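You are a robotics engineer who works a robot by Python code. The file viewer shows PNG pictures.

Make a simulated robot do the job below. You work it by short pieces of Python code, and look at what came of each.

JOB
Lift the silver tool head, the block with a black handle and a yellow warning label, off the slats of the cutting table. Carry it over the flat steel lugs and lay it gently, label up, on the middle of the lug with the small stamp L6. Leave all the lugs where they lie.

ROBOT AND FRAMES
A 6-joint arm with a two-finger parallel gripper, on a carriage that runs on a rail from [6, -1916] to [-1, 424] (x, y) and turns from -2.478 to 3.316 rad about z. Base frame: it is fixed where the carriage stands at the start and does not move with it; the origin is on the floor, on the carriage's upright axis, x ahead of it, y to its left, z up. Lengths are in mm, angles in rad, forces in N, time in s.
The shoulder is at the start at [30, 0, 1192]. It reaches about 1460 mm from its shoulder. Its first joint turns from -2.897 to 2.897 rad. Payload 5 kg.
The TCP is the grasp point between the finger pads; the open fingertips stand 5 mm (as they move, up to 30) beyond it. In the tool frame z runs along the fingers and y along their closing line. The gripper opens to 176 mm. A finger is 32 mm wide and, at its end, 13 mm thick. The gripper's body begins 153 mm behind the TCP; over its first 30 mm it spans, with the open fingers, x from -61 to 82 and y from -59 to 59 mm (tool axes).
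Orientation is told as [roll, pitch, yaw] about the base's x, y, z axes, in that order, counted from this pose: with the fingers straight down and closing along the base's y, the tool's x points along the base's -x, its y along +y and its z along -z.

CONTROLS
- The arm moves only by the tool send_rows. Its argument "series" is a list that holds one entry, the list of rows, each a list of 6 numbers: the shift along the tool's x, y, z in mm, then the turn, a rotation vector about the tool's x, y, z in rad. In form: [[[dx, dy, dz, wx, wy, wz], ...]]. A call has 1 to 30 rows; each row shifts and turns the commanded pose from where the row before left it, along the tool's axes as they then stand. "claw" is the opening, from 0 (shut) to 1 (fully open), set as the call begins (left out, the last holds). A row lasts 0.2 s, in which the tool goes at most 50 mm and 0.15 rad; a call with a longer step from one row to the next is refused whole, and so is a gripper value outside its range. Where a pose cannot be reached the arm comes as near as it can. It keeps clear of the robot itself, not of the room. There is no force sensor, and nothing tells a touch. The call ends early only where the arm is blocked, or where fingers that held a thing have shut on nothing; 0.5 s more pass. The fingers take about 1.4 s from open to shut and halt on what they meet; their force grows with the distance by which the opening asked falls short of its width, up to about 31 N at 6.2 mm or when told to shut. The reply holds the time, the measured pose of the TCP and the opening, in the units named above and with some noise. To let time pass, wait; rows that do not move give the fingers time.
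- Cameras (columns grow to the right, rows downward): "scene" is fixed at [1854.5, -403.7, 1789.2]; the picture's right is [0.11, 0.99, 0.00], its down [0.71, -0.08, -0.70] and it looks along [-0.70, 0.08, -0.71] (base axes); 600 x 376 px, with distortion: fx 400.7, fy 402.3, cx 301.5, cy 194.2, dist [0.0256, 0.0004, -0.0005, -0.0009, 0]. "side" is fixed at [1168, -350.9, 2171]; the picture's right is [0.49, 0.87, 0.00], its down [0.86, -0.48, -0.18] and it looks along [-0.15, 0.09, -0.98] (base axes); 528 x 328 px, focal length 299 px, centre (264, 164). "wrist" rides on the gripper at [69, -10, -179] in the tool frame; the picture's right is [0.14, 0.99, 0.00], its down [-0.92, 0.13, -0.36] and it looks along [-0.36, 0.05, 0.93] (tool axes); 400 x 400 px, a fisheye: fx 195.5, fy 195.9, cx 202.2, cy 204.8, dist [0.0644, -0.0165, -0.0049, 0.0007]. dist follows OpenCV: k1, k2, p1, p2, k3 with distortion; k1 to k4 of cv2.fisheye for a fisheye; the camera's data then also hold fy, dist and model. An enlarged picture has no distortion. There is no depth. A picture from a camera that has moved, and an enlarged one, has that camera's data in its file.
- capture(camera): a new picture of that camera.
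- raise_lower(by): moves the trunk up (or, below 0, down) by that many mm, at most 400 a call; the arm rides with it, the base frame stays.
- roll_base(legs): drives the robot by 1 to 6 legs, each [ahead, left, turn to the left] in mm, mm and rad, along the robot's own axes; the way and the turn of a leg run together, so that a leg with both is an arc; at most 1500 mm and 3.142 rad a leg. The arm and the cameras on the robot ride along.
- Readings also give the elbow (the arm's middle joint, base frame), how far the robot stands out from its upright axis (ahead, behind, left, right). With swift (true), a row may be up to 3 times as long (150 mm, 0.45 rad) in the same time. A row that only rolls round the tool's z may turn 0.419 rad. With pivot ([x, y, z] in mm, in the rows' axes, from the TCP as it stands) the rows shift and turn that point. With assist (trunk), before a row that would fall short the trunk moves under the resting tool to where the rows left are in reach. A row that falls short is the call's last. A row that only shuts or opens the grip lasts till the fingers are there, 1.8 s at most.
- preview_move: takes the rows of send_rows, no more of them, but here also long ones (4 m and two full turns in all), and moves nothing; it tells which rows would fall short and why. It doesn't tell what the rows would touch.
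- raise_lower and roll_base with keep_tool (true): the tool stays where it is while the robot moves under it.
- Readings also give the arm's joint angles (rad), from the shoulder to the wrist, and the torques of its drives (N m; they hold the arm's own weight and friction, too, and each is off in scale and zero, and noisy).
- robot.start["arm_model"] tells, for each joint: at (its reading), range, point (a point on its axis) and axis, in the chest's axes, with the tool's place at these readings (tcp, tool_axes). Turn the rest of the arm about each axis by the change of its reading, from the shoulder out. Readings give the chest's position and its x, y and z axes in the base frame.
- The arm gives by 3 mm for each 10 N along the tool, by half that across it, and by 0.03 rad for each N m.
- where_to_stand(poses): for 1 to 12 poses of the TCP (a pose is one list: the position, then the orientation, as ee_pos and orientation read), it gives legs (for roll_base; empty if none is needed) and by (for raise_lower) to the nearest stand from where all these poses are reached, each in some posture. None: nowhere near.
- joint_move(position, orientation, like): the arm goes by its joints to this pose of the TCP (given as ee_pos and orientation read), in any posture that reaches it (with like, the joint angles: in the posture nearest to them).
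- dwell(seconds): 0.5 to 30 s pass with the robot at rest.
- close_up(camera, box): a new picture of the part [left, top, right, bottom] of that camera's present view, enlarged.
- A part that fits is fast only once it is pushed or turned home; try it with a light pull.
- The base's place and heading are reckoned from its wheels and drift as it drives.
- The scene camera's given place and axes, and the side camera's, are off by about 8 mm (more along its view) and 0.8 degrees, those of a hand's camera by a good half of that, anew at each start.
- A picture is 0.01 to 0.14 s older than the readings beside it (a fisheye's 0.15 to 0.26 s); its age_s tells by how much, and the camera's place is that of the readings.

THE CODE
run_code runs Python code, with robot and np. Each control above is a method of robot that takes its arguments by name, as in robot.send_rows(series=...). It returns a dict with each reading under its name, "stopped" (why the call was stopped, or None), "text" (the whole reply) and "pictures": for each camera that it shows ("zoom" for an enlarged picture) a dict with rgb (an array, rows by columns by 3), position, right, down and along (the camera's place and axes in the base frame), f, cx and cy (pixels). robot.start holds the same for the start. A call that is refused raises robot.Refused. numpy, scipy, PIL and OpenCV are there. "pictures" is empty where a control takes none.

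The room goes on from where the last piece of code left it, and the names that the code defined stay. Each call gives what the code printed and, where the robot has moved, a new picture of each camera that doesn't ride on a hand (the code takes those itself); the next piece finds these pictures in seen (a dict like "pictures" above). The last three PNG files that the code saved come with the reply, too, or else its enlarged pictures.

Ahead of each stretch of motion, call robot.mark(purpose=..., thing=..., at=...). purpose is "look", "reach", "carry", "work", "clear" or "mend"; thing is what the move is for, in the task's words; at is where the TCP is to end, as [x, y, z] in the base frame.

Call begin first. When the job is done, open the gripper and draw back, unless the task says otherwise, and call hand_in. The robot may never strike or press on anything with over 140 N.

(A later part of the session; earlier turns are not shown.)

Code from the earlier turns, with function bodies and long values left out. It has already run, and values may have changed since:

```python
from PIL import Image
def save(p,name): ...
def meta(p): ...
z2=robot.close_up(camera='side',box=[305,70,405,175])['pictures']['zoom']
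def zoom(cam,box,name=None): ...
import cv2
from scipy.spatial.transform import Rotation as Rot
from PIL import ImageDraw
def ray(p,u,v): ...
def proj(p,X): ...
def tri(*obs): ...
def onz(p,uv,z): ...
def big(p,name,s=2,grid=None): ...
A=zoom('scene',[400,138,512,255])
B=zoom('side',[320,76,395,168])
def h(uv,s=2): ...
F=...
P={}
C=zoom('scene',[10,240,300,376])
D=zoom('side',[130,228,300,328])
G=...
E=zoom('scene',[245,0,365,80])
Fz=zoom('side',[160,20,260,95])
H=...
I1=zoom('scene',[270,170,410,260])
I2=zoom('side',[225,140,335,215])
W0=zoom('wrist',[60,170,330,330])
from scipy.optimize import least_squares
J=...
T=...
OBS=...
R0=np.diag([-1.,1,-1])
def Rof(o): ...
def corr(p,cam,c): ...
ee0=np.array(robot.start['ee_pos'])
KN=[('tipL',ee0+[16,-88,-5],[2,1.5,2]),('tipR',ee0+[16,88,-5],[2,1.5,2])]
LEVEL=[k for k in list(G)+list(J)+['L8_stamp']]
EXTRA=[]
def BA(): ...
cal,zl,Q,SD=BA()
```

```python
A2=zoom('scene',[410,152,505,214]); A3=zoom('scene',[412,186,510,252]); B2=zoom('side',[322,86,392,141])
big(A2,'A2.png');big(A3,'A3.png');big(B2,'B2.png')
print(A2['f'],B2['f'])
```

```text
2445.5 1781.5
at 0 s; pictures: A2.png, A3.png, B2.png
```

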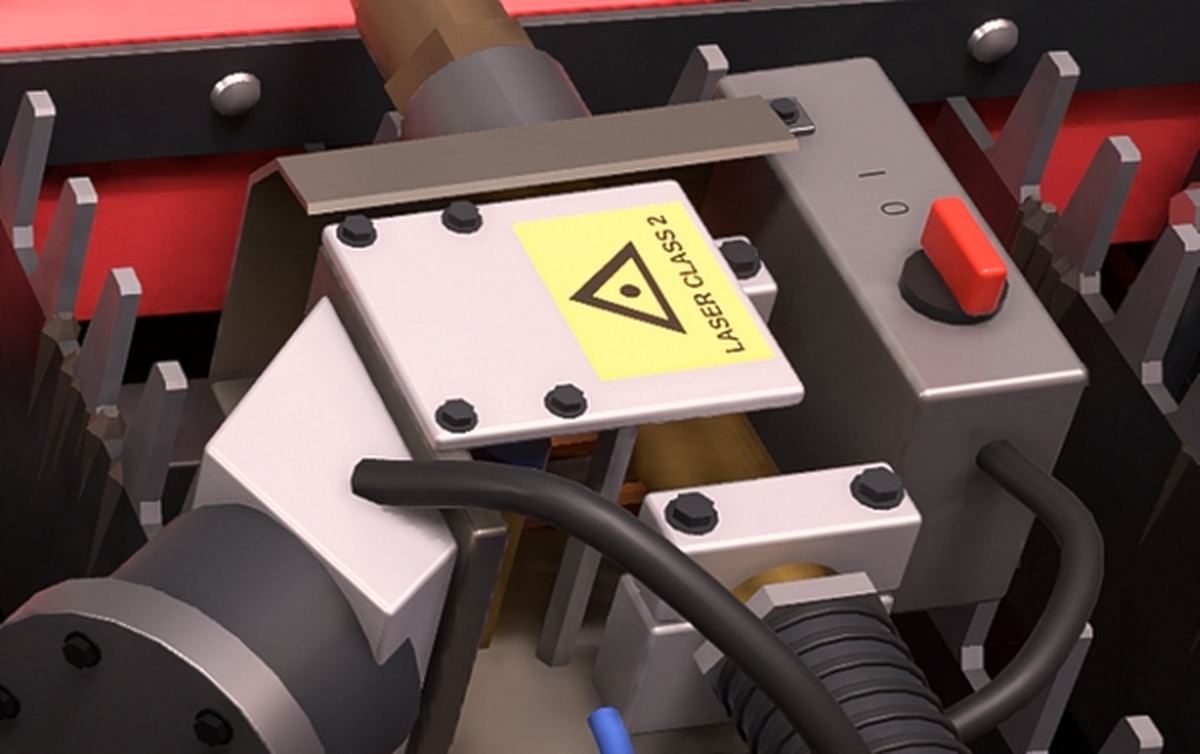

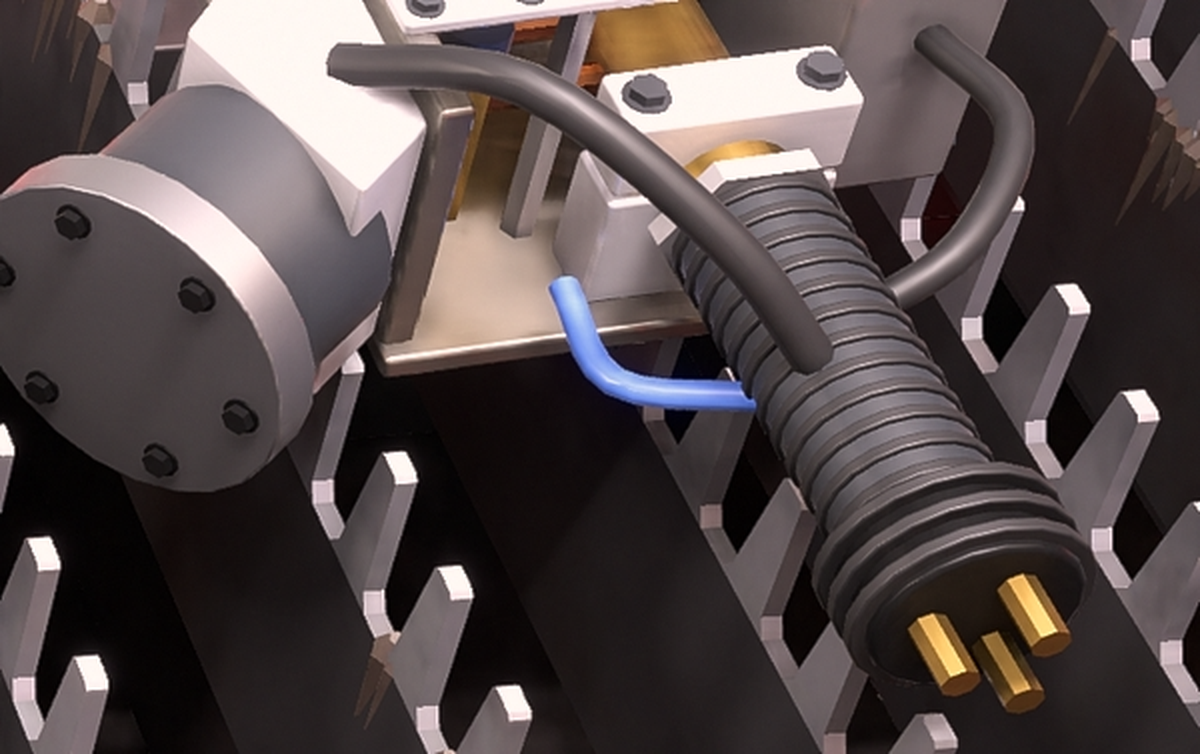

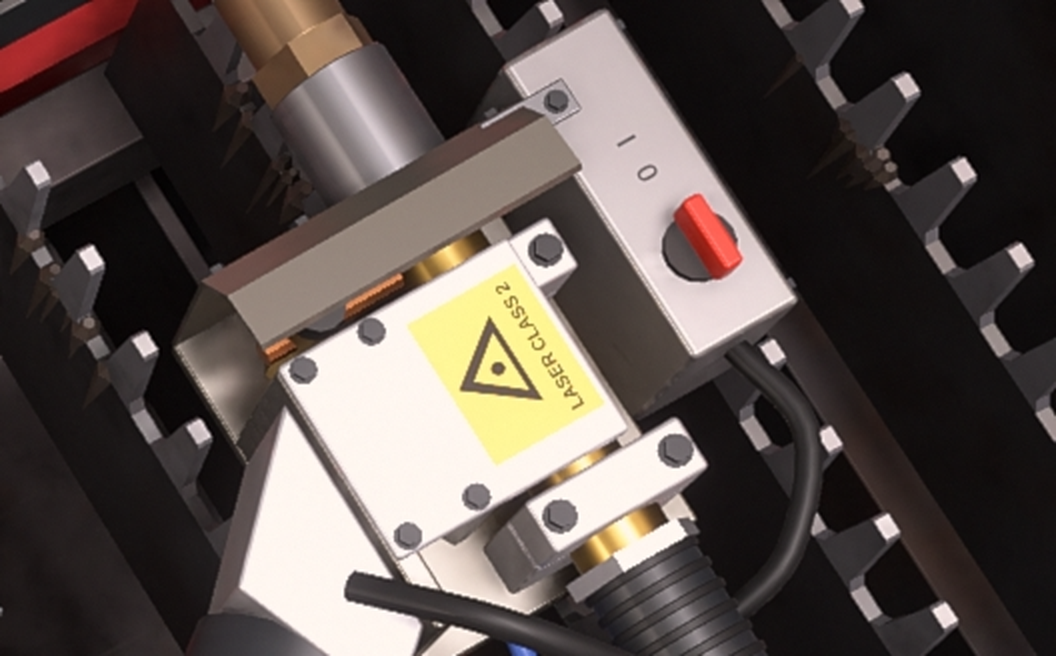

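```python
def cs(p): return corr(p,'scene',cal)
def cd(p): return corr(p,'side',cal)
def cw(p): return corr(p,'wrist',cal)
K2={'sh_lipL':((308,210),(262,343)),'sh_lipR':((797,143),(580,168)),'sh_bendL':((277,159),(229,294)),'sh_bendR':((760,96),(546,118)),
'pl_fl':((324,230),(281,371)),'pl_fr':((677,181),(509,241)),'pl_br':((803,393),(626,427)),'pl_bl':((436,444),(398,559)),
'cl_fl':((646,495),(524,505)),'cl_fr':((886,462),(680,419)),'cl_br':((920,518),(707,463)),'base_fl':((213,384),(176,349)),
'sw1':((945,203),(690,203)),'sw2':((990,274),(728,266)),'bx_fl':((720,78),(506,69)),'bx_fr':((872,58),(611,11)),'bx_br':((1086,375),(795,298)),'bx_bl':((922,394),(692,356)),
'w1':((326,297),(286,408)),'w2':((206,451),(240,587)),'sh_sideTop':((250,184),(203,283))}
for k,(a,b) in K2.items():
    P[k],e=tri((cs(A2),h(a)),(cd(B2),h(b))); print(k,P[k],e)
for k in ['nozzle','pinL','pinR','cable0','cable1']:
    a,b=F[k]; print(k,tri((cs(A),h(a)),(cd(B),h(b))))
for k,(a,b) in list(T.items())[:5]: print(k,tri((cs(I1),h(a)),(cd(I2),h(b))))
# lug thickness
for z in (855,850,845,840): print(z,onz(cs(I1),h((1073,568)),z),onz(cs(I1),h((523,616)),z), 'base bl top/bot',onz(cs(A3),h((384,358)),z),onz(cs(A3),h((385,376)),z))
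def ortho(p,z,x0,x1,y0,y1,s):
    xs=np.arange(x0,x1,1/s); ys=np.arange(y0,y1,1/s); X,Y=np.meshgrid(xs,ys,indexing='ij')
    d=np.stack([X,Y,np.full_like(X,z)],-1)-p['position']
    u=p['cx']+p['f']*(d@p['right'])/(d@p['along']); v=p['cy']+p['f']*(d@p['down'])/(d@p['along'])
    im=Image.fromarray(cv2.remap(p['rgb'],u.astype('f4'),v.astype('f4'),cv2.INTER_CUBIC)); dr=ImageDraw.Draw(im)
    for x in range(int(np.ceil(x0/50)*50),int(x1),50): dr.line([(0,(x-x0)*s),(im.width,(x-x0)*s)],fill=(0,200,0)); dr.text((2,(x-x0)*s),str(x),fill=(0,255,255))
    for y in range(int(np.ceil(y0/50)*50),int(y1),50): dr.line([((y-y0)*s,0),((y-y0)*s,im.height)],fill=(0,200,0)); dr.text(((y-y0)*s+2,2),str(y),fill=(0,255,255))
    return im
ortho(cd(z2),900,740,1250,-30,350,2).save('o1.png')
ortho(cs(C),zl,1050,1480,-1020,-380,1.6).save('o2.png')
```

```text
sh_lipL [939.  125.7 941.1] [0.2, 0.2]
sh_lipR [940.7 254.5 954.2] [0.3, 0.3]
sh_bendL [917.4 125.1 940.4] [0.3, 0.3]
sh_bendR [918.2 254.9 951.6] [0.1, 0.1]
pl_fl [952.  124.4 945.6] [0.2, 0.2]
pl_fr [951.5 217.7 953.6] [0.0, 0.0]
pl_br [1029.7  218.9  950.7] [0.3, 0.3]
pl_bl [1030.9  125.5  943.6] [0.0, 0.0]
cl_fl [1033.6  184.6  922.2] [0.5, 0.5]
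cl_fr [1033.9  247.2  928. ] [0.5, 0.5]
cl_br [1052.4  248.1  926.1] [0.2, 0.2]
base_fl [908.  131.4 848.8] [0.1, 0.1]
sw1 [971.4 280.1 957.6] [0.3, 0.3]
sw2 [997.7 280.2 956.3] [0.7, 0.7]
bx_fl [891.9 259.9 935.8] [0.1, 0.1]
bx_fr [892.1 302.6 939.5] [0.8, 0.8]
bx_br [1016.7  304.6  936.5] [0.2, 0.2]
bx_bl [1016.9  261.5  934.2] [0.2, 0.2]
w1 [962.3 124.6 931.3] [0.0, 0.0]
w2 [1010.4   77.2  926.4] [0.1, 0.1]
sh_sideTop [905.3 126.4 921.1] [0.3, 0.3]
nozzle (array([769.1, 214.3, 904.3]), [0.8, 0.8])
pinL (array([1219.9,  206.7,  895.2]), [0.9, 0.9])
pinR (array([1220.6,  225. ,  909.6]), [0.2, 0.2])
cable0 (array([1030.4,  109.9,  932.6]), [0.5, 0.5])
cable1 (array([1128.7,  207.2,  911.3]), [0.4, 0.4])
t1 (array([ 941.6, -296.6,  846. ]), [0.1, 0.1])
t2 (array([ 981.7, -296.6,  846.2]), [0.1, 0.1])
t3 (array([1162.1, -191. ,  846.6]), [0.1, 0.1])
t4 (array([1135.5,  -86.3,  846.1]), [0.1, 0.1])
t5 (array([1175.6,  -86. ,  846.2]), [0.1, 0.1])
855 [1134.   -35.6  855. ] [1134.7 -233.6  855. ] base bl top/bot [1068.8  128.5  855. ] [1075.2  126.5  855. ]
850 [1130.1  -33.6  850. ] [1130.8 -232.6  850. ] base bl top/bot [1064.5  131.4  850. ] [1071.   129.3  850. ]
845 [1126.2  -31.6  845. ] [1126.9 -231.7  845. ] base bl top/bot [1060.3  134.3  845. ] [1066.8  132.2  845. ]
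840 [1122.3  -29.7  840. ] [1123.  -230.8  840. ] base bl top/bot [1056.1  137.1  840. ] [1062.6  135.   840. ]
at 0 s; pictures: o1.png, o2.png
```

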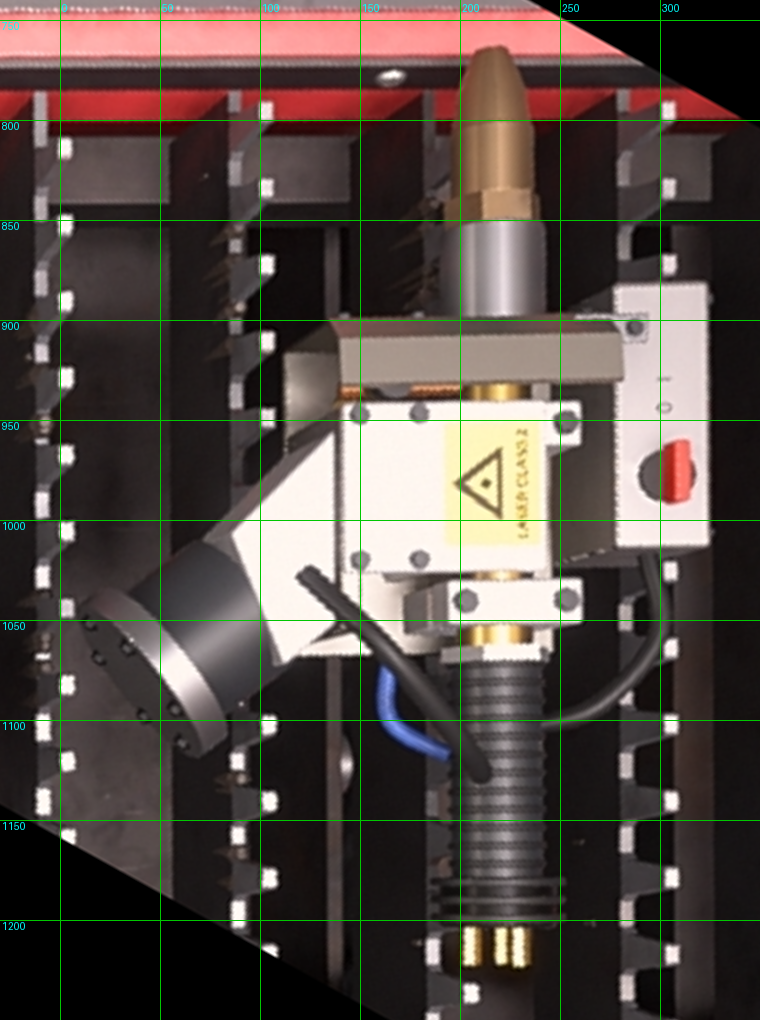

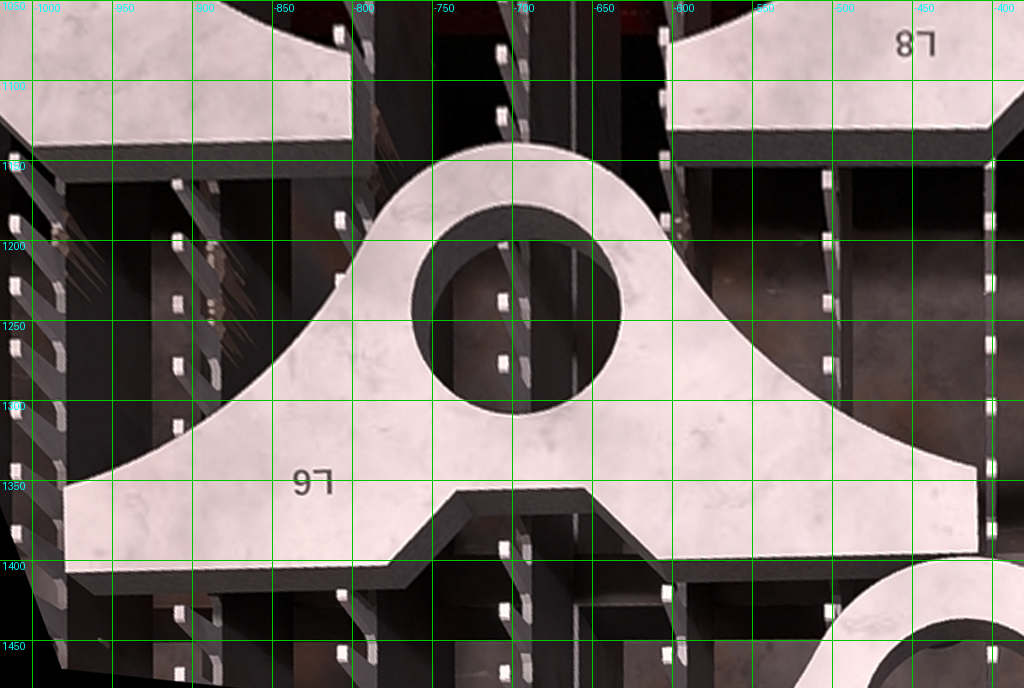

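```python
from scipy.spatial.transform import Slerp
TH=0.52
Rh=Rot.from_euler('xyz',[0.082,0.018,0.012]).as_matrix(); O=np.array([991,171.6,948.4])
Rg=Rh@Rot.from_euler('y',-TH).as_matrix()@R0
def eul(R): return Rot.from_matrix(R@R0.T).as_euler('xyz')
pg=O+Rh@np.array([2.,0,19.2]); ppre=pg-60*Rg[:,2]
print(pg,ppre,eul(Rg))
for k in ['w1','w2','pl_fl','pl_fr','pl_br','pl_bl','cl_fr','bx_fl','bx_bl','sw1','sh_lipR','base_fl']: print(k,(Rh.T@(P[k]-O)).round(1))
print('wedge3',Rh.T@(Q['wedge3']-O))
cmd=[ee0.copy(),R0.copy()]
def rows_for(poses,start=None):
    p,R=start or cmd; rows=[]
    for q,S in poses:
        rows.append([float(v) for v in np.r_[R.T@(q-p),Rot.from_matrix(R.T@S).as_rotvec()]]); p,R=q,S
    return rows
def bez(ctrl,R1,n,Ra=None):
    Ra=cmd[1] if Ra is None else Ra
    ctrl=np.array(ctrl,float); ts=np.linspace(0,1,400)
    from scipy.special import comb
    m=len(ctrl)-1; pts=sum(comb(m,i)*((1-ts)**(m-i)*ts**i)[:,None]*ctrl[i] for i in range(m+1))
    L=np.r_[0,np.cumsum(np.linalg.norm(np.diff(pts,axis=0),axis=1))]
    sl=Slerp([0,1],Rot.from_matrix([Ra,R1])); out=[]
    for i in range(1,n+1):
        t=i/n; s=min(1,3*t*t-2*t**3)
        out.append((np.array([np.interp(s*L[-1],L,pts[:,j]) for j in range(3)]),sl(s).as_matrix()))
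    return out
def go(poses,**kw):
    r=robot.send_rows(series=[rows_for(poses)],**kw); cmd[0],cmd[1]=poses[-1][0].copy(),poses[-1][1].copy()
    print(r['text']); print('stopped',r['stopped'],'cmd',cmd[0].round(1),eul(cmd[1]).round(3)); return r
path=bez([ee0,ppre-110*Rg[:,2]+[0,-40,0],ppre],Rg,20)
rows=rows_for(path); print(np.linalg.norm(np.array(rows)[:,:3],axis=1).max())
print(robot.preview_move(series=[rows])['text'])
for x in (1285,1300,1315):
    print(x,robot.where_to_stand(poses=[[x,-705,1005,0,-TH,0],[x,-705,1060,0,-TH,0]])['text'])
```

```text
[993.36279856 170.05560549 967.49638784] [ 964.54212117  165.44454658 1019.91877514] [ 0.09345963 -0.50009675 -0.03439482]
w1 [-28.9 -47.9 -13.7]
w2 [ 18.7 -96.1 -13.8]
pl_fl [-39.5 -46.9   0.3]
pl_fr [-39.   46.8   0.7]
pl_br [39.2 46.9 -0.8]
pl_bl [ 39.4 -46.8  -0.3]
cl_fr [ 44.2  73.2 -25.7]
bx_fl [-97.8  88.  -21.6]
bx_bl [ 27.2  88.2 -21. ]
sw1 [-18.5 109.1  -0.1]
sh_lipR [-49.4  83.6  -1.9]
base_fl [-81.7 -47.3 -97.5]
wedge3 [ 78.98615017 -70.0935     -15.99435338]
44.40232520409744
every row is in reach
1285 legs: None
by: None
1300 legs: None
by: None
1315 legs: None
by: None
at 0 s; pictures: scene, side
```

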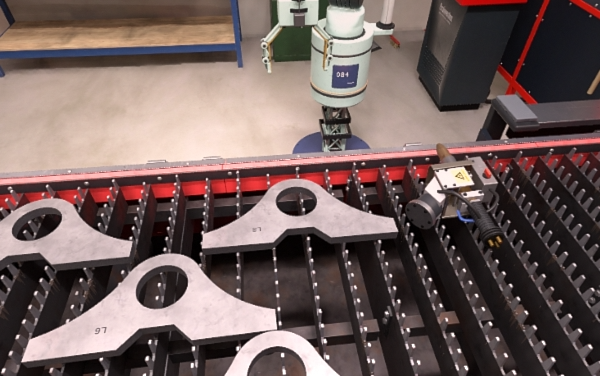

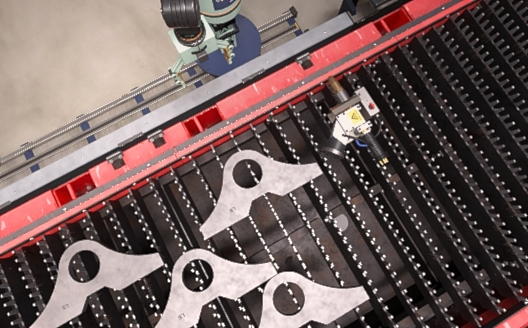

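```python
for th in (0.45,0.52,0.6,0.7,0.8):
    for x in (1270,1295,1320):
        r=robot.preview_move(series=[rows_for([(np.array([x,0,1005.]),Rof([0,-th,0]))])])['text']
        a=robot.where_to_stand(poses=[[x,0,1005,0,-th,0]]); b=robot.where_to_stand(poses=[[x,-705,1005,0,-th,0]])
        print(th,x,r.replace('\n',' | '),'||',a['legs'],a['by'],'||',b['legs'],b['by'])
```

```text
0.45 1270 every row is in reach || None None || None None
0.45 1295 would fall short: row 1 (row 1: the arm is stretched; short by 3.0 mm and 0.0 rad; another posture of the arm reaches the last pose; with assist the robot looks for a place from which the rows are in reach) || None None || None None
0.45 1320 would fall short: row 1 (row 1: the arm is stretched; short by 38.0 mm and 0.017 rad; no clear posture reaches the last pose from here; it does with the tool turned by [0.0, -0.524, 0.0] rad about the base axes; with assist the robot looks for a place from which the rows are in reach) || None None || None None
0.52 1270 every row is in reach || None None || None None
0.52 1295 every row is in reach || None None || None None
0.52 1320 would fall short: row 1 (row 1: the arm is stretched; short by 8.0 mm and 0.0 rad; the last pose is in reach with the trunk moved by 50.0 mm; with assist the robot looks for a place from which the rows are in reach) || None None || None None
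0.6 1270 every row is in reach || [] 0.0 || [[1.9, -597.0, 0.0]] 0.0
0.6 1295 every row is in reach || None None || None None
0.6 1320 every row is in reach || None None || None None
0.7 1270 every row is in reach || [] 0.0 || [[1.6, -522.0, 0.0]] 0.0
0.7 1295 every row is in reach || [] 0.0 || [[1.6, -522.0, 0.0]] 0.0
0.7 1320 every row is in reach || None None || None None
0.8 1270 every row is in reach || [] 0.0 || [[1.6, -522.0, 0.0]] 0.0
0.8 1295 every row is in reach || [] 0.0 || [[1.6, -522.0, 0.0]] 0.0
0.8 1320 every row is in reach || [] 0.0 || [[1.6, -522.0, 0.0]] 0.0
at 0 s; pictures: scene, side
```

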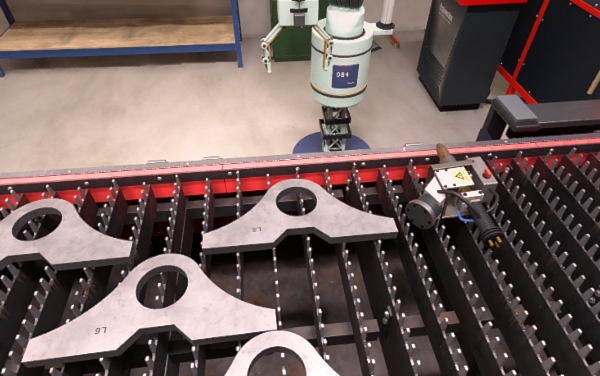

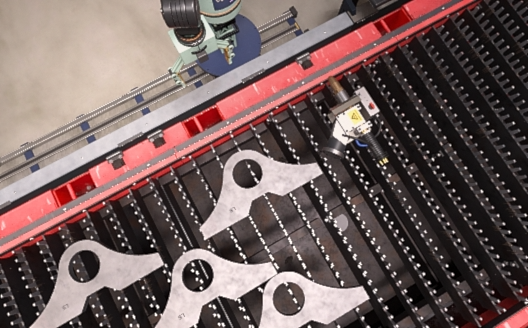

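```python
TH=0.62
Rg=Rh@Rot.from_euler('y',-TH).as_matrix()@R0
pg=O+Rh@np.array([2.7,0,20.1]); ppre=pg-50*Rg[:,2]
path=bez([ee0,ppre-110*Rg[:,2]+[0,-30,0],ppre],Rg,20)
print(robot.preview_move(series=[rows_for(path)])['text'])
robot.mark(purpose='reach',thing='silver tool head',at=[float(v) for v in pg])
r1=go(path,claw=0.66)
A4=zoom('scene',[400,110,520,215]); B4=zoom('side',[310,65,400,145]); W1=zoom('wrist',[90,130,310,320])
big(A4,'A4.png');big(B4,'B4.png');big(W1,'W1.png',3)
```

```text
would fall short: row 19 (row 19: the arm can't take that pose from this posture; short by 8.0 mm and 0.017 rad; another posture of the arm reaches the last pose; with assist the robot looks for a place from which the rows are in reach)
time_s: 4.6
ee_pos: [960.2, 160.8, 1020.2]
orientation: [0.092, -0.572, -0.035]
opening: 116.1
joint angles: [-0.18, 0.703, 0.0, 1.829, -0.717, 0.04, 0.899]
joint torques: [1.21, -63.53, 2.69, -17.66, -0.76, -1.87, -0.98]
elbow: [475.6, 83.6, 1660.9]
out of reach, approached as far as the arm can: row 19 (row 19: the arm can't take that pose from this posture; short by 7.0 mm and 0.017 rad)
joints allow a turn about the tool's z of: [2.269, -5.236]
trunk travel left (down, up): [-159.0, 191.0]
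robot x, y, heading: [3.2, 2.2, -0.001]
stands out: [987.0, 247.0, 654.0, 2146.0]
chest position: [0.1, 0.2, 1191.3]
chest axes: [[1.0, 0.0, -0.0001], [0.0, 1.0, 0.0], [0.0001, 0.0, 1.0]]
stopped None cmd [ 965.8  166.3 1009.5] [ 0.099 -0.6   -0.046]
at 5 s; pictures: scene, side, A4.png, B4.png, W1.png
```

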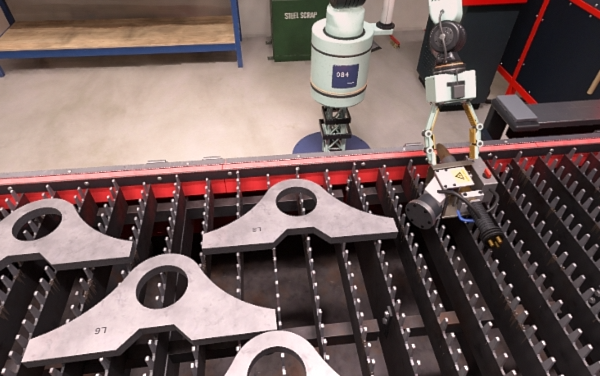

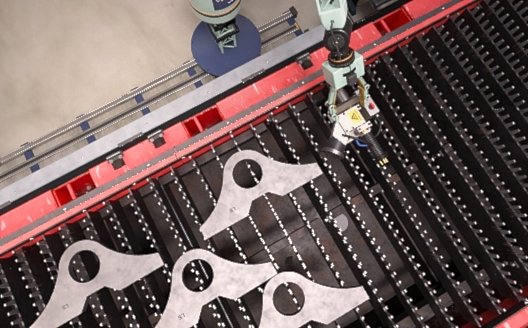

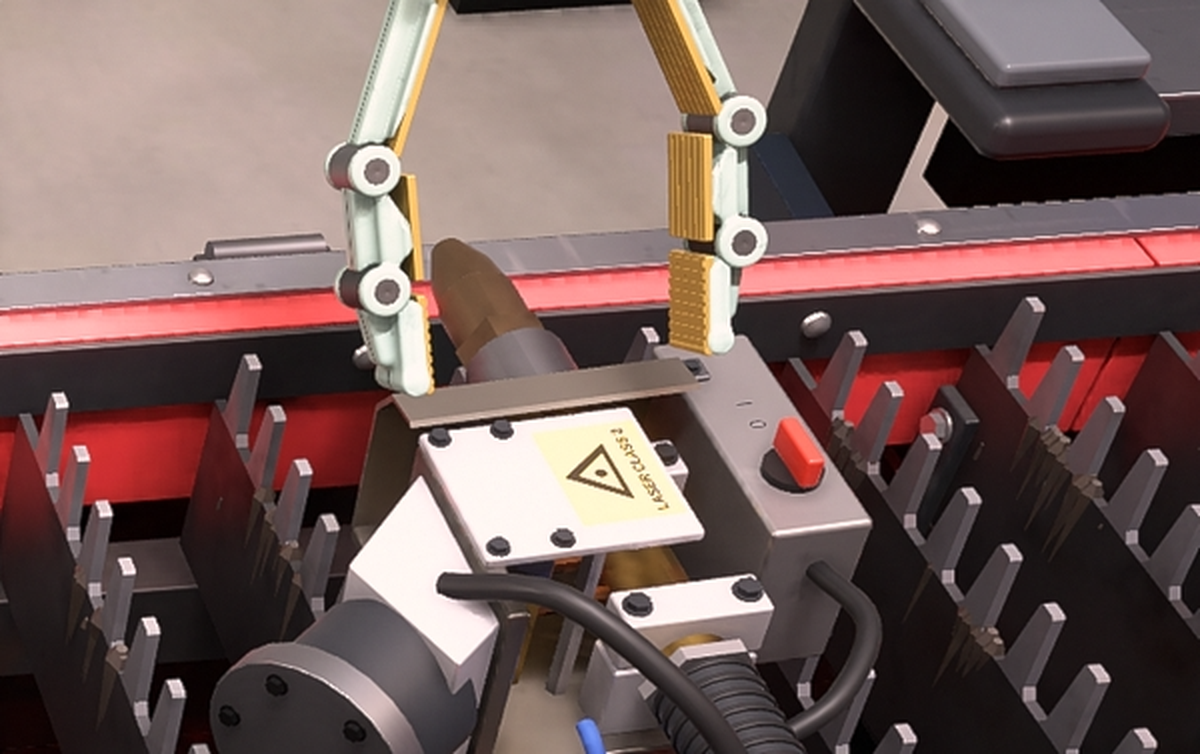

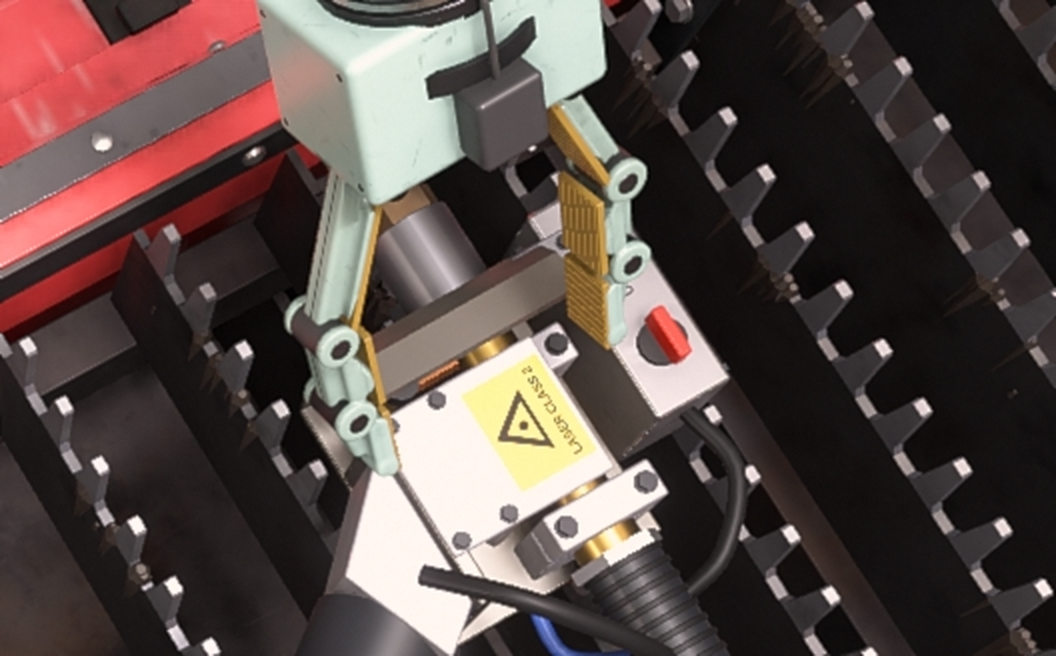

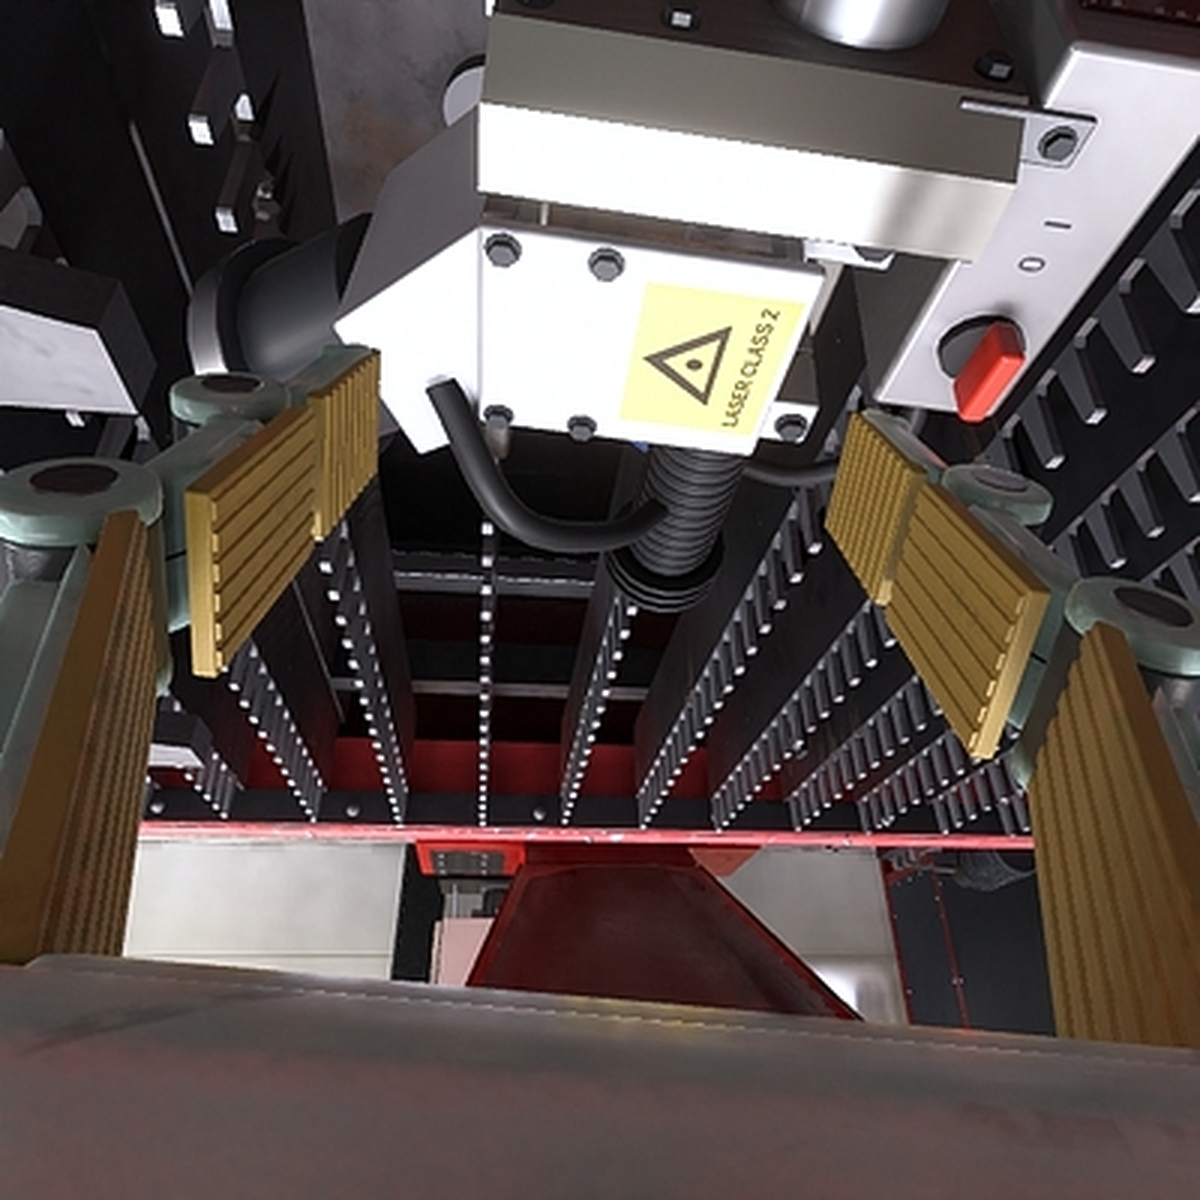

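```python
AM=robot.start['arm_model']; ACT=[0,1,3,4,5,6]
def fk(q,chest=(0,0.2,1191.3)):
    R=np.eye(3); t=np.zeros(3)
    for i in ACT:
        a=np.array(AM['axis'][i]); a/=np.linalg.norm(a); p=np.array(AM['point'][i])
        Ri=Rot.from_rotvec(a*(q[i]-AM['at'][i])).as_matrix()
        t=t+R@(p-Ri@p); R=R@Ri
    return R@np.array(AM['tcp'])+t+chest, R@R0
def ik(p,R,q0,chest=(0,0.2,1191.3)):
    def f(x):
        q=np.zeros(7); q[ACT]=x; a,b=fk(q,chest); return np.r_[a-p,500*Rot.from_matrix(b@R.T).as_rotvec()]
    s=least_squares(f,np.array(q0)[ACT]); q=np.zeros(7); q[ACT]=s.x; return q,s.cost
q1=np.array(r1['joint angles']); a,b=fk(q1); print(a,eul(b),r1['ee_pos'],r1['orientation'])
for q0 in ([-.18,.7,0,1.8,-1.2,.04,1.4],[-.18,.7,0,1.8,.3,-.05,-.1]):
    for p in (ppre,pg,pg+[0,0,50],pg+[50,0,50]): print(p.round(),ik(p,Rg,q0)[0].round(3))
e1=np.array(r1['ee_pos']); Re1=Rof(r1['orientation'])
H2={'tipL':((433,390),(398,472)),'tipR':((709,354),(610,348)),'jL1':((376,171),(340,349)),'jL2':((389,291),(359,424)),'jR1':((743,121),(628,181)),'jR2':((744,242),(632,264)),'tipRb':((670,342),(568,315))}
for k,(a,b) in H2.items():
    X,e=tri((cs(A4),h(a)),(cd(B4),h(b))); print(k,X,e,(Re1.T@(X-e1)).round(1), (R0.T@(Q[k]-ee0)).round(1) if k in Q else '')
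WF={'s1':(502,249),'s2':(606,264),'s3':(498,417),'s4':(581,428),'dot':(695,365),'plate_br':(753,455),'wedge2':(334,325),'boxscrew':(1059,143),'c2':(792,428),'L8_r2':(137,413),'lugcorner':(96,329)}
for k,uv in WF.items(): print(k,(proj(cw(W1),Q[k])-h(uv,3)).round(1))
print(meta(W1))
```

```text
[ 959.15289242  160.48767153 1019.29575024] [ 0.09272444 -0.57341496 -0.03756173] [960.2, 160.8, 1020.2] [0.092, -0.572, -0.035]
[ 966.  166. 1009.] [-0.187  0.721  0.     1.833 -2.074  0.038  2.267]
[994. 170. 968.] [-0.185  0.798  0.     1.771 -2.367  0.046  2.558]
[ 994.  170. 1018.] [-0.185  0.739  0.     1.759 -0.699  0.05   0.889]
[1044.  170. 1018.] [-0.174  0.792  0.     1.628 -0.22   0.118  0.4  ]
[ 966.  166. 1009.] [-0.187  0.721  0.     1.833  1.062 -0.038 -0.869]
[994. 170. 968.] [-0.185  0.798  0.     1.771  0.77  -0.046 -0.579]
[ 994.  170. 1018.] [-0.185  0.739  0.     1.759 -0.699  0.05   0.889]
[1044.  170. 1018.] [-0.174  0.792  0.     1.628 -0.22   0.118  0.4  ]
tipL [ 987.7  101.2 1004.6] [1.2, 1.2] [-16.4 -61.   23.6] [-16.5 -89.    4.7]
tipR [ 984.8  221.6 1011.6] [0.1, 0.1] [-14.2  59.6  25. ] [-15.8  88.9   4.7]
jL1 [ 935.5   78.1 1080.4] [0.1, 0.1] [-14.3 -77.4 -69.8] [ -15.  -107.2  -88.8]
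jL2 [ 963.5   83.1 1039.5] [0.4, 0.4] [-15.5 -76.  -20. ] [ -16.2 -106.1  -39.2]
jR1 [ 932.7  232.8 1092.1] [0.1, 0.1] [-13.7  77.7 -69.8] [-15.7 107.3 -89. ]
jR2 [ 960.4  234.5 1050.6] [0.1, 0.1] [-14.5  75.8 -20. ] [-15.8 106.1 -38.2]
tipRb [957.6 220.7 995.7] [0.2, 0.2] [17.2 57.9 23.5] 
s1 [-0.4 -4.9]
s2 [-1.2 -2.9]
s3 [-1.  -3.5]
s4 [-1.  -2.3]
dot [-0.5 -3.6]
plate_br [-0.8 -4.5]
wedge2 [ 0.1 -5.7]
boxscrew [ 1.8 -4.5]
c2 [-0.7 -2.1]
L8_r2 [-1.2 -2.2]
lugcorner [-0.6 -1.9]
{'position': array([ 804.9,  141.4, 1131.9]), 'right': array([-0.1285,  0.9918,  0.0006]), 'down': array([0.5761, 0.0742, 0.814 ]), 'along': array([ 0.8073,  0.1049, -0.5809]), 'f': 287.5, 'cx': 204.7, 'cy': 158.2, 'age_s': 0.169}
at 5 s; pictures: none, as the robot has not moved
```

```python
TP={'tipL':[-16,-58.5,24],'tipR':[-16,58.5,24],'tipRb':[16,58.5,24],'tipLb':[16,-58.5,24],'jL1':[-15,-77.5,-69.8],'jR1':[-15,77.5,-69.8],'jL2':[-15.5,-76,-20],'jR2':[-15.5,76,-20]}
for k,(a,b) in H2.items(): OBS+=[(k+'_1','scene',A4,h(a),1.2),(k+'_1','side',B4,h(b),1.2)]
for k,uv in {'tipLb':(379,351),'tipL':(377,473),'tipRb':(852,414),'tipR':(826,525)}.items(): OBS.append((k+'_1','wrist',W1,h(uv,3),1.2))
for k,v in TP.items(): KN.append((k+'_1',e1+Re1@v,[1.5,1.5,1.5]))
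for k,uv in WF.items(): OBS.append((k,'wrist',W1,h(uv,3),.8))
cal,zl,Q,SD=BA()
for k,(a,b) in K2.items(): P[k],e=tri((cs(A2),h(a)),(cd(B2),h(b)))
O=np.mean([P[k] for k in ['pl_fl','pl_fr','pl_br','pl_bl']],0); print('O',O)
for k in ['w1','w2','pl_fl','pl_fr','pl_br','pl_bl','cl_fr','bx_fl','bx_bl','sw1','sh_lipR','base_fl']: print(k,(Rh.T@(P[k]-O)).round(1))
for k in WF: print(k,(Rh.T@(Q[k]-O)).round(1))
for k in TP: print(k,(Re1.T@(Q[k+'_1']-e1)).round(1))
```

```text
cost 33.63130660944112 n 333 bad [('lugcorner', 'side', array([-3.8, -0.3]))]
{'scene': array([-3.6485,  2.4721, -3.7065,  0.0111,  0.0068, -0.0019]), 'side': array([ 2.7355, -3.8199,  7.722 , -0.0047,  0.0008, -0.0029]), 'wrist': array([-1.5456, -1.5893, -3.3366, -0.0018,  0.0068,  0.0056])}
lug z 879.4567284312316 1.0782860723813374
O [992.475 171.725 949.525]
w1 [-29.1 -48.1 -13.9]
w2 [ 18.6 -96.3 -13.9]
pl_fl [-39.7 -46.9   0.3]
pl_fr [-39.1  46.9   0.6]
pl_br [39.3 46.9 -0.7]
pl_bl [ 39.4 -46.9  -0.3]
cl_fr [ 44.3  73.3 -25.6]
bx_fl [-98.   88.3 -21.8]
bx_bl [ 27.4  88.2 -20.9]
sw1 [-18.4 109.3  -0.1]
sh_lipR [-49.5  83.8  -2. ]
base_fl [-81.8 -47.3 -97.9]
s1 [-36.1 -40.2   2.1]
s2 [-36.  -12.2   2.2]
s3 [ 34.2 -40.7   4. ]
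s4 [ 34.3 -12.7   4.3]
dot [-1.5 18.9  2. ]
plate_br [40.3 46.9  0.5]
wedge2 [ 18.4 -96.5 -12.5]
boxscrew [-77.8  96.3 -18.1]
c2 [ 53.1  66.  -23.6]
L8_r2 [ 136.4 -212.6  -49.9]
lugcorner [  84.1 -211.5  -51.5]
tipL [-15.7 -59.2  24.4]
tipR [-15.6  59.4  24.8]
tipRb [16.1 58.4 23.6]
tipLb [ 16.5 -59.   24. ]
jL1 [-15.3 -77.2 -70.1]
jR1 [-15.2  78.  -70.2]
jL2 [-16.1 -75.6 -20.1]
jR2 [-15.9  76.3 -20.1]
at 5 s; pictures: none, as the robot has not moved
```

```python
O=O+[0.3,0,0.4]
cmd[0],cmd[1]=e1.copy(),Re1.copy()
for th in (0.55,0.56,0.57,0.58):
    R=Rh@Rot.from_euler('y',-th).as_matrix()@R0; p=O+Rh@np.array([3.4,0,19.9])
    print(th,ik(p,R,q1)[0].round(3),robot.preview_move(series=[rows_for(bez([e1,p],R,8))])['text'])
    for z in (1000,1060):
        q,c=ik(np.array([1297,0,z]),Rof([0,-th,0]),[0,1.2,0,.8,0,.6,0]); print('   place',z,q.round(3),round(c,3))
```

```text
0.55 [-0.179  0.803  0.     1.712 -0.173  0.091  0.359] every row is in reach
   place 1000 [ 0.     1.231  0.     0.609  0.     0.752 -0.   ] 0.0
   place 1060 [ 0.     1.201  0.     0.549  0.     0.841 -0.   ] 0.0
0.56 [-0.18   0.802  0.     1.72  -0.241  0.075  0.428] every row is in reach
   place 1000 [ 0.     1.222  0.     0.633  0.     0.727 -0.   ] 0.0
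   place 1060 [ 0.     1.191  0.     0.577  0.     0.813 -0.   ] 0.0
0.57 [-0.181  0.801  0.     1.727 -0.344  0.06   0.532] every row is in reach
   place 1000 [ 0.     1.214  0.     0.655  0.     0.702 -0.   ] 0.0
   place 1060 [ 0.     1.181  0.     0.604  0.     0.787 -0.   ] 0.0
0.58 [-0.182  0.8    0.     1.735 -0.516  0.046  0.704] every row is in reach
   place 1000 [ 0.     1.207  0.     0.677  0.     0.678 -0.   ] 0.0
   place 1060 [ 0.     1.172  0.     0.628  0.     0.761 -0.   ] 0.0
at 5 s; pictures: scene, side
```

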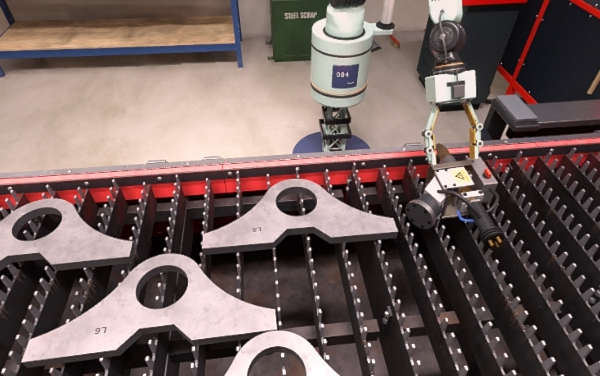

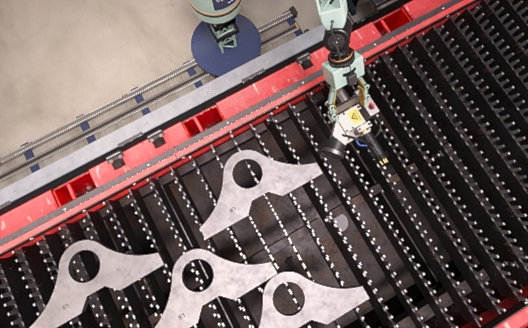

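```python
def go(poses,**kw):
    rows=rows_for(poses); pv=robot.preview_move(series=[rows])['text']
    assert pv.startswith('every row'),pv
    r=robot.send_rows(series=[rows],**kw); cmd[0],cmd[1]=poses[-1][0].copy(),poses[-1][1].copy()
    print(r['text']); print('stopped',r['stopped'],'cmd',cmd[0].round(1),eul(cmd[1]).round(3)); return r
TH=0.56
Rg=Rh@Rot.from_euler('y',-TH).as_matrix()@R0; pg=O+Rh@np.array([3.4,0,19.9]); print(pg)
robot.mark(purpose='reach',thing='silver tool head',at=[float(v) for v in pg])
r2=go(bez([e1,pg-6*Rg[:,2]],Rg,8))
A5=zoom('scene',[410,145,505,207]); B5=zoom('side',[322,86,392,141]); W2=zoom('wrist',[110,130,290,280])
big(A5,'A4.png');big(B5,'B4.png');big(W2,'W1.png',3)
```

```text
[996.55071508 170.14022148 969.6937241 ]
time_s: 6.9
ee_pos: [992.7, 168.6, 973.8]
orientation: [0.1, -0.537, -0.045]
opening: 116.1
joint angles: [-0.18, 0.794, 0.0, 1.728, -0.236, 0.077, 0.428]
joint torques: [1.23, -67.32, 2.59, -18.88, -1.2, -2.1, -0.71]
elbow: [514.8, 87.6, 1613.6]
joints allow a turn about the tool's z of: [2.618, -3.665]
trunk travel left (down, up): [-159.0, 191.0]
robot x, y, heading: [3.2, 2.2, -0.001]
stands out: [1019.0, 247.0, 654.0, 2146.0]
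chest position: [-0.0, 0.2, 1191.3]
chest axes: [[1.0, 0.0, 0.0], [0.0, 1.0, 0.0], [0.0, 0.0, 1.0]]
stopped None cmd [993.5 169.7 974.8] [ 0.096 -0.54  -0.039]
at 7 s; pictures: scene, side, A4.png, B4.png, W1.png
```

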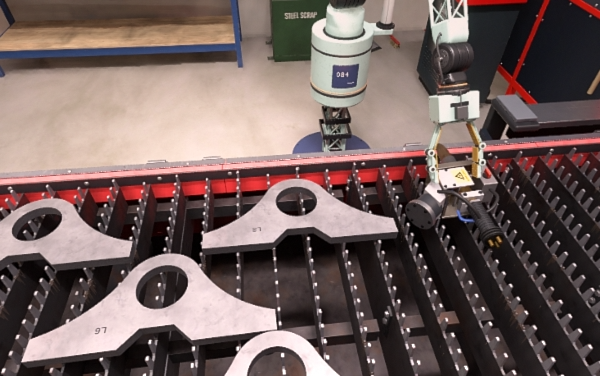

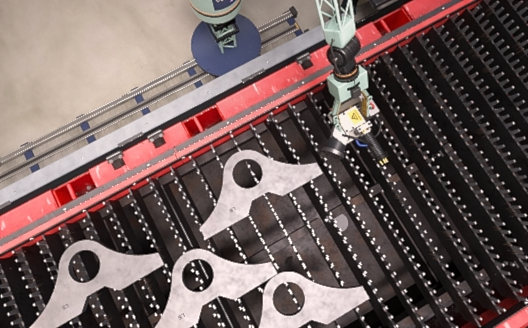

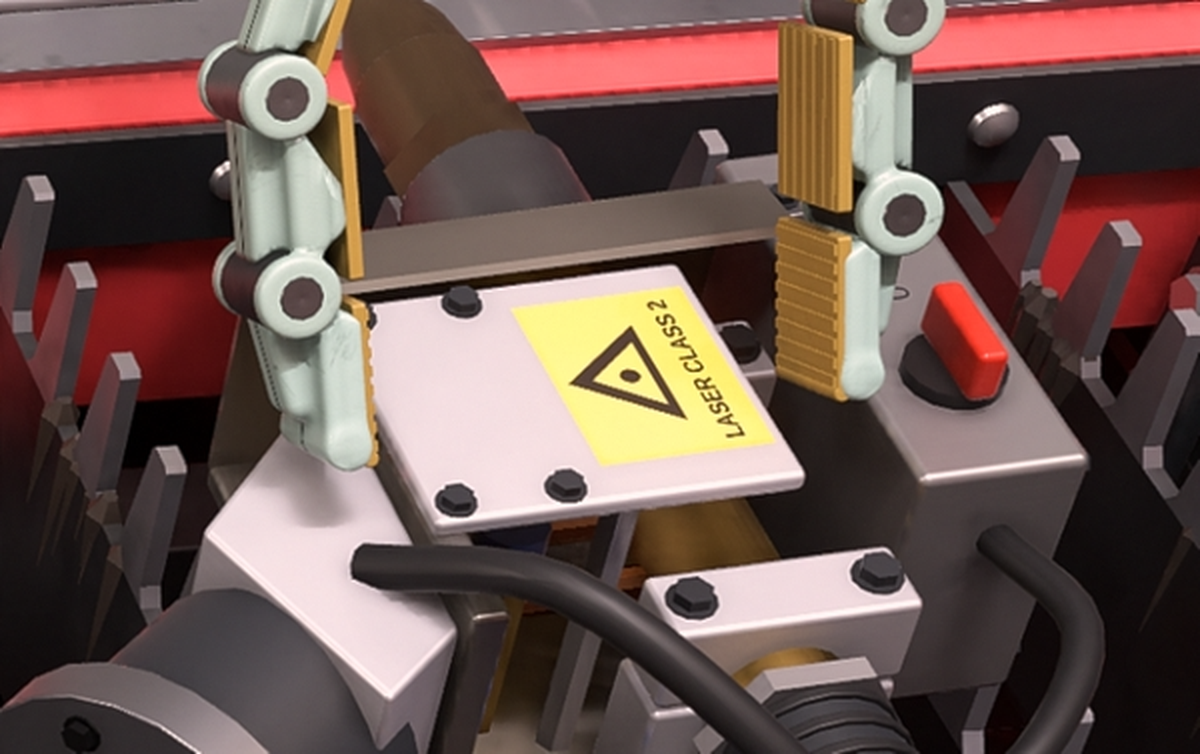

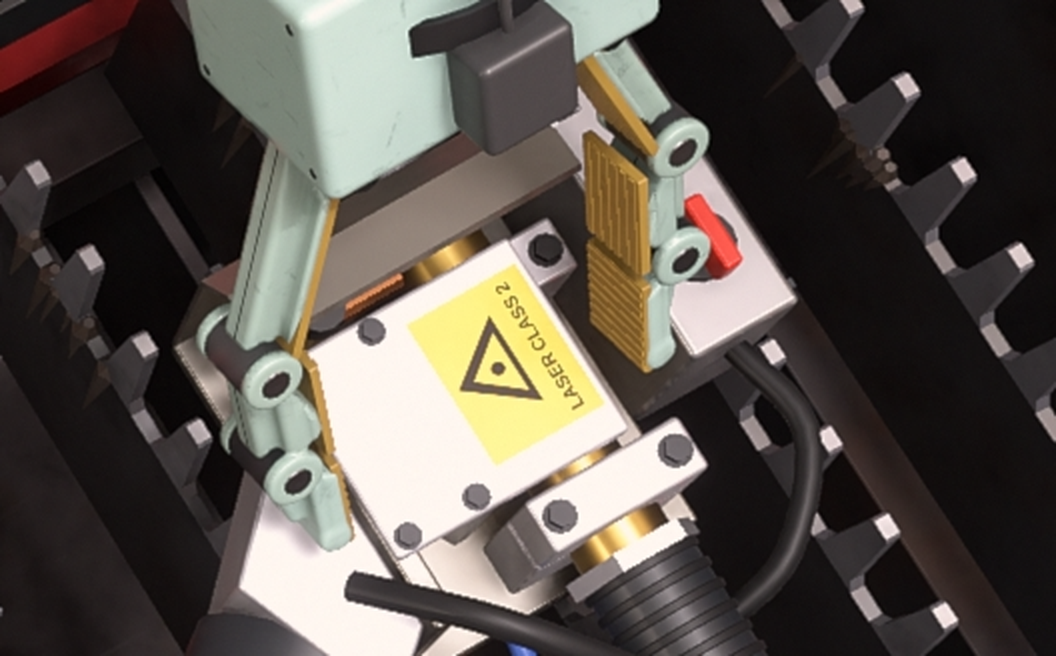

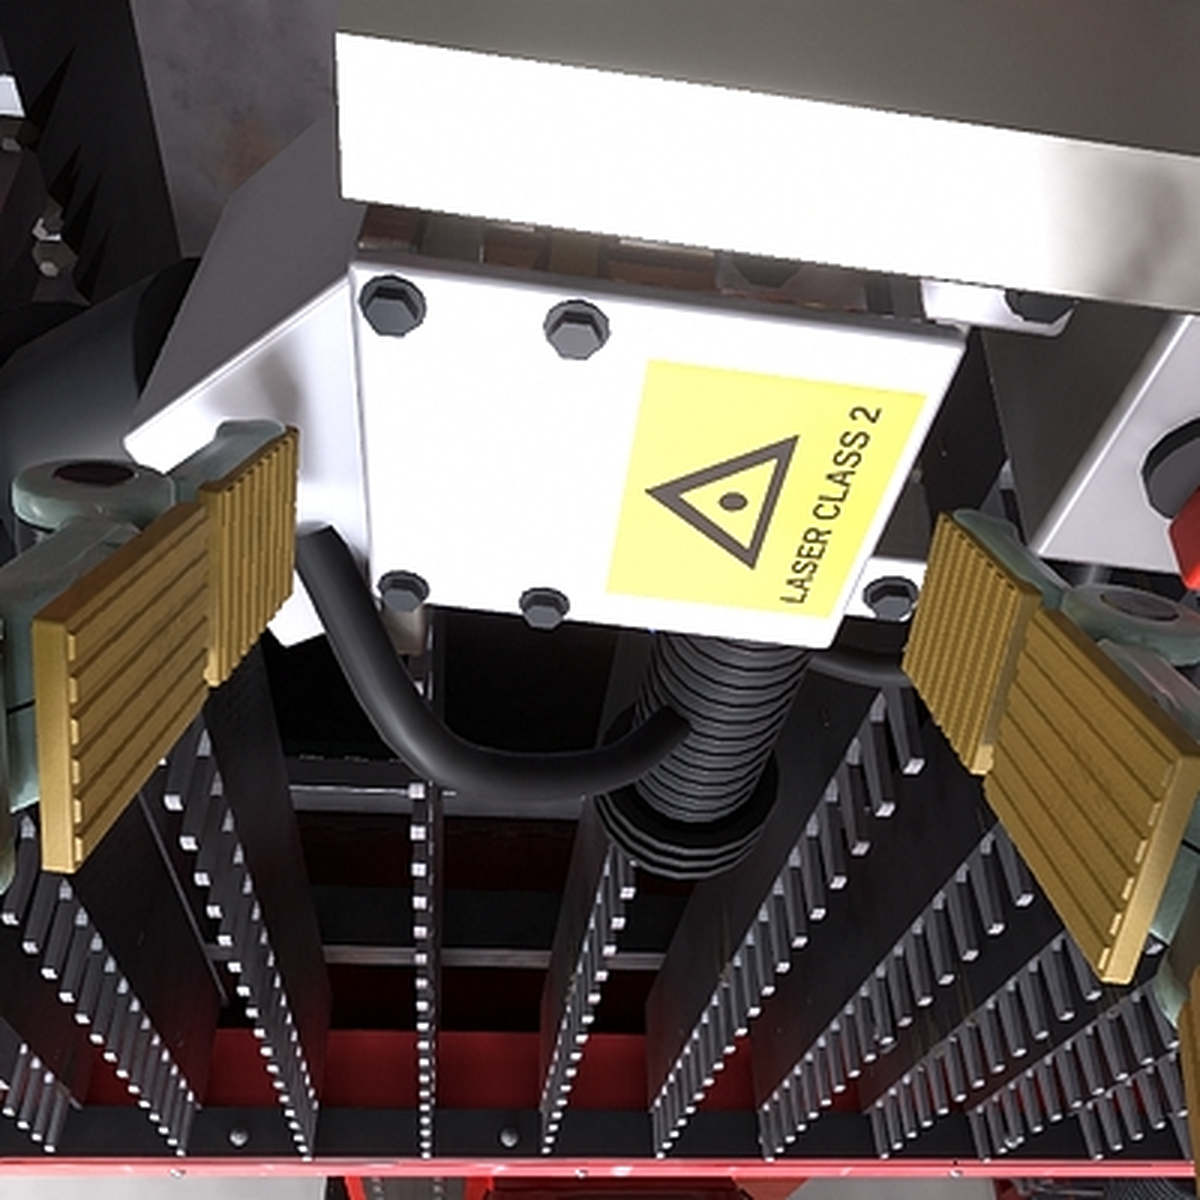

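```python
e2=np.array(r2['ee_pos']); Re2=Rof(r2['orientation'])
for k,(a,b,w) in {'tipL':((378,464),(354,537),(293,590)),'tipR':((838,402),(646,371),(903,665)),'tipRb':((776,373),(590,320),(943,514))}.items():
    X,e=tri((cs(A5),h(a)),(cd(B5),h(b)),(cw(W2),h(w,3))); print(k,e,(Rh.T@(X-O)).round(1),'model',(Rh.T@(e2+Re2@TP[k]-O)).round(1))
print('tipLb model',(Rh.T@(e2+Re2@TP['tipLb']-O)).round(1))
for k,(a,b,w) in {'dot':((629,376),(498,369),(735,502)),'pl_br':((803,478),(626,427),(833,647)),'w2':((206,536),(240,587),(124,441))}.items():
    X,e=tri((cs(A5),h(a)),(cd(B5),h(b)),(cw(W2),h(w,3))); print(k,e,(Rh.T@(X-O)).round(1))
```

```text
tipL [1.0, 0.4, 1.4] [ 25.8 -60.1  12. ] model [ 25.5 -59.7  11.9]
tipR [0.4, 0.7, 1.1] [26.8 57.7 11.8] model [26.  57.3 12.4]
tipRb [0.3, 0.2, 0.5] [-0.6 57.4 -3.9] model [-1.2 57.5 -4.6]
tipLb model [ -1.7 -59.5  -5. ]
dot [0.4, 0.5, 0.7] [-1.8 18.3  0.9]
pl_br [0.3, 0.4, 0.3] [39.4 46.5 -0.2]
w2 [1.0, 0.8, 1.7] [ 18.4 -97.4 -13.3]
at 7 s; pictures: none, as the robot has not moved
```

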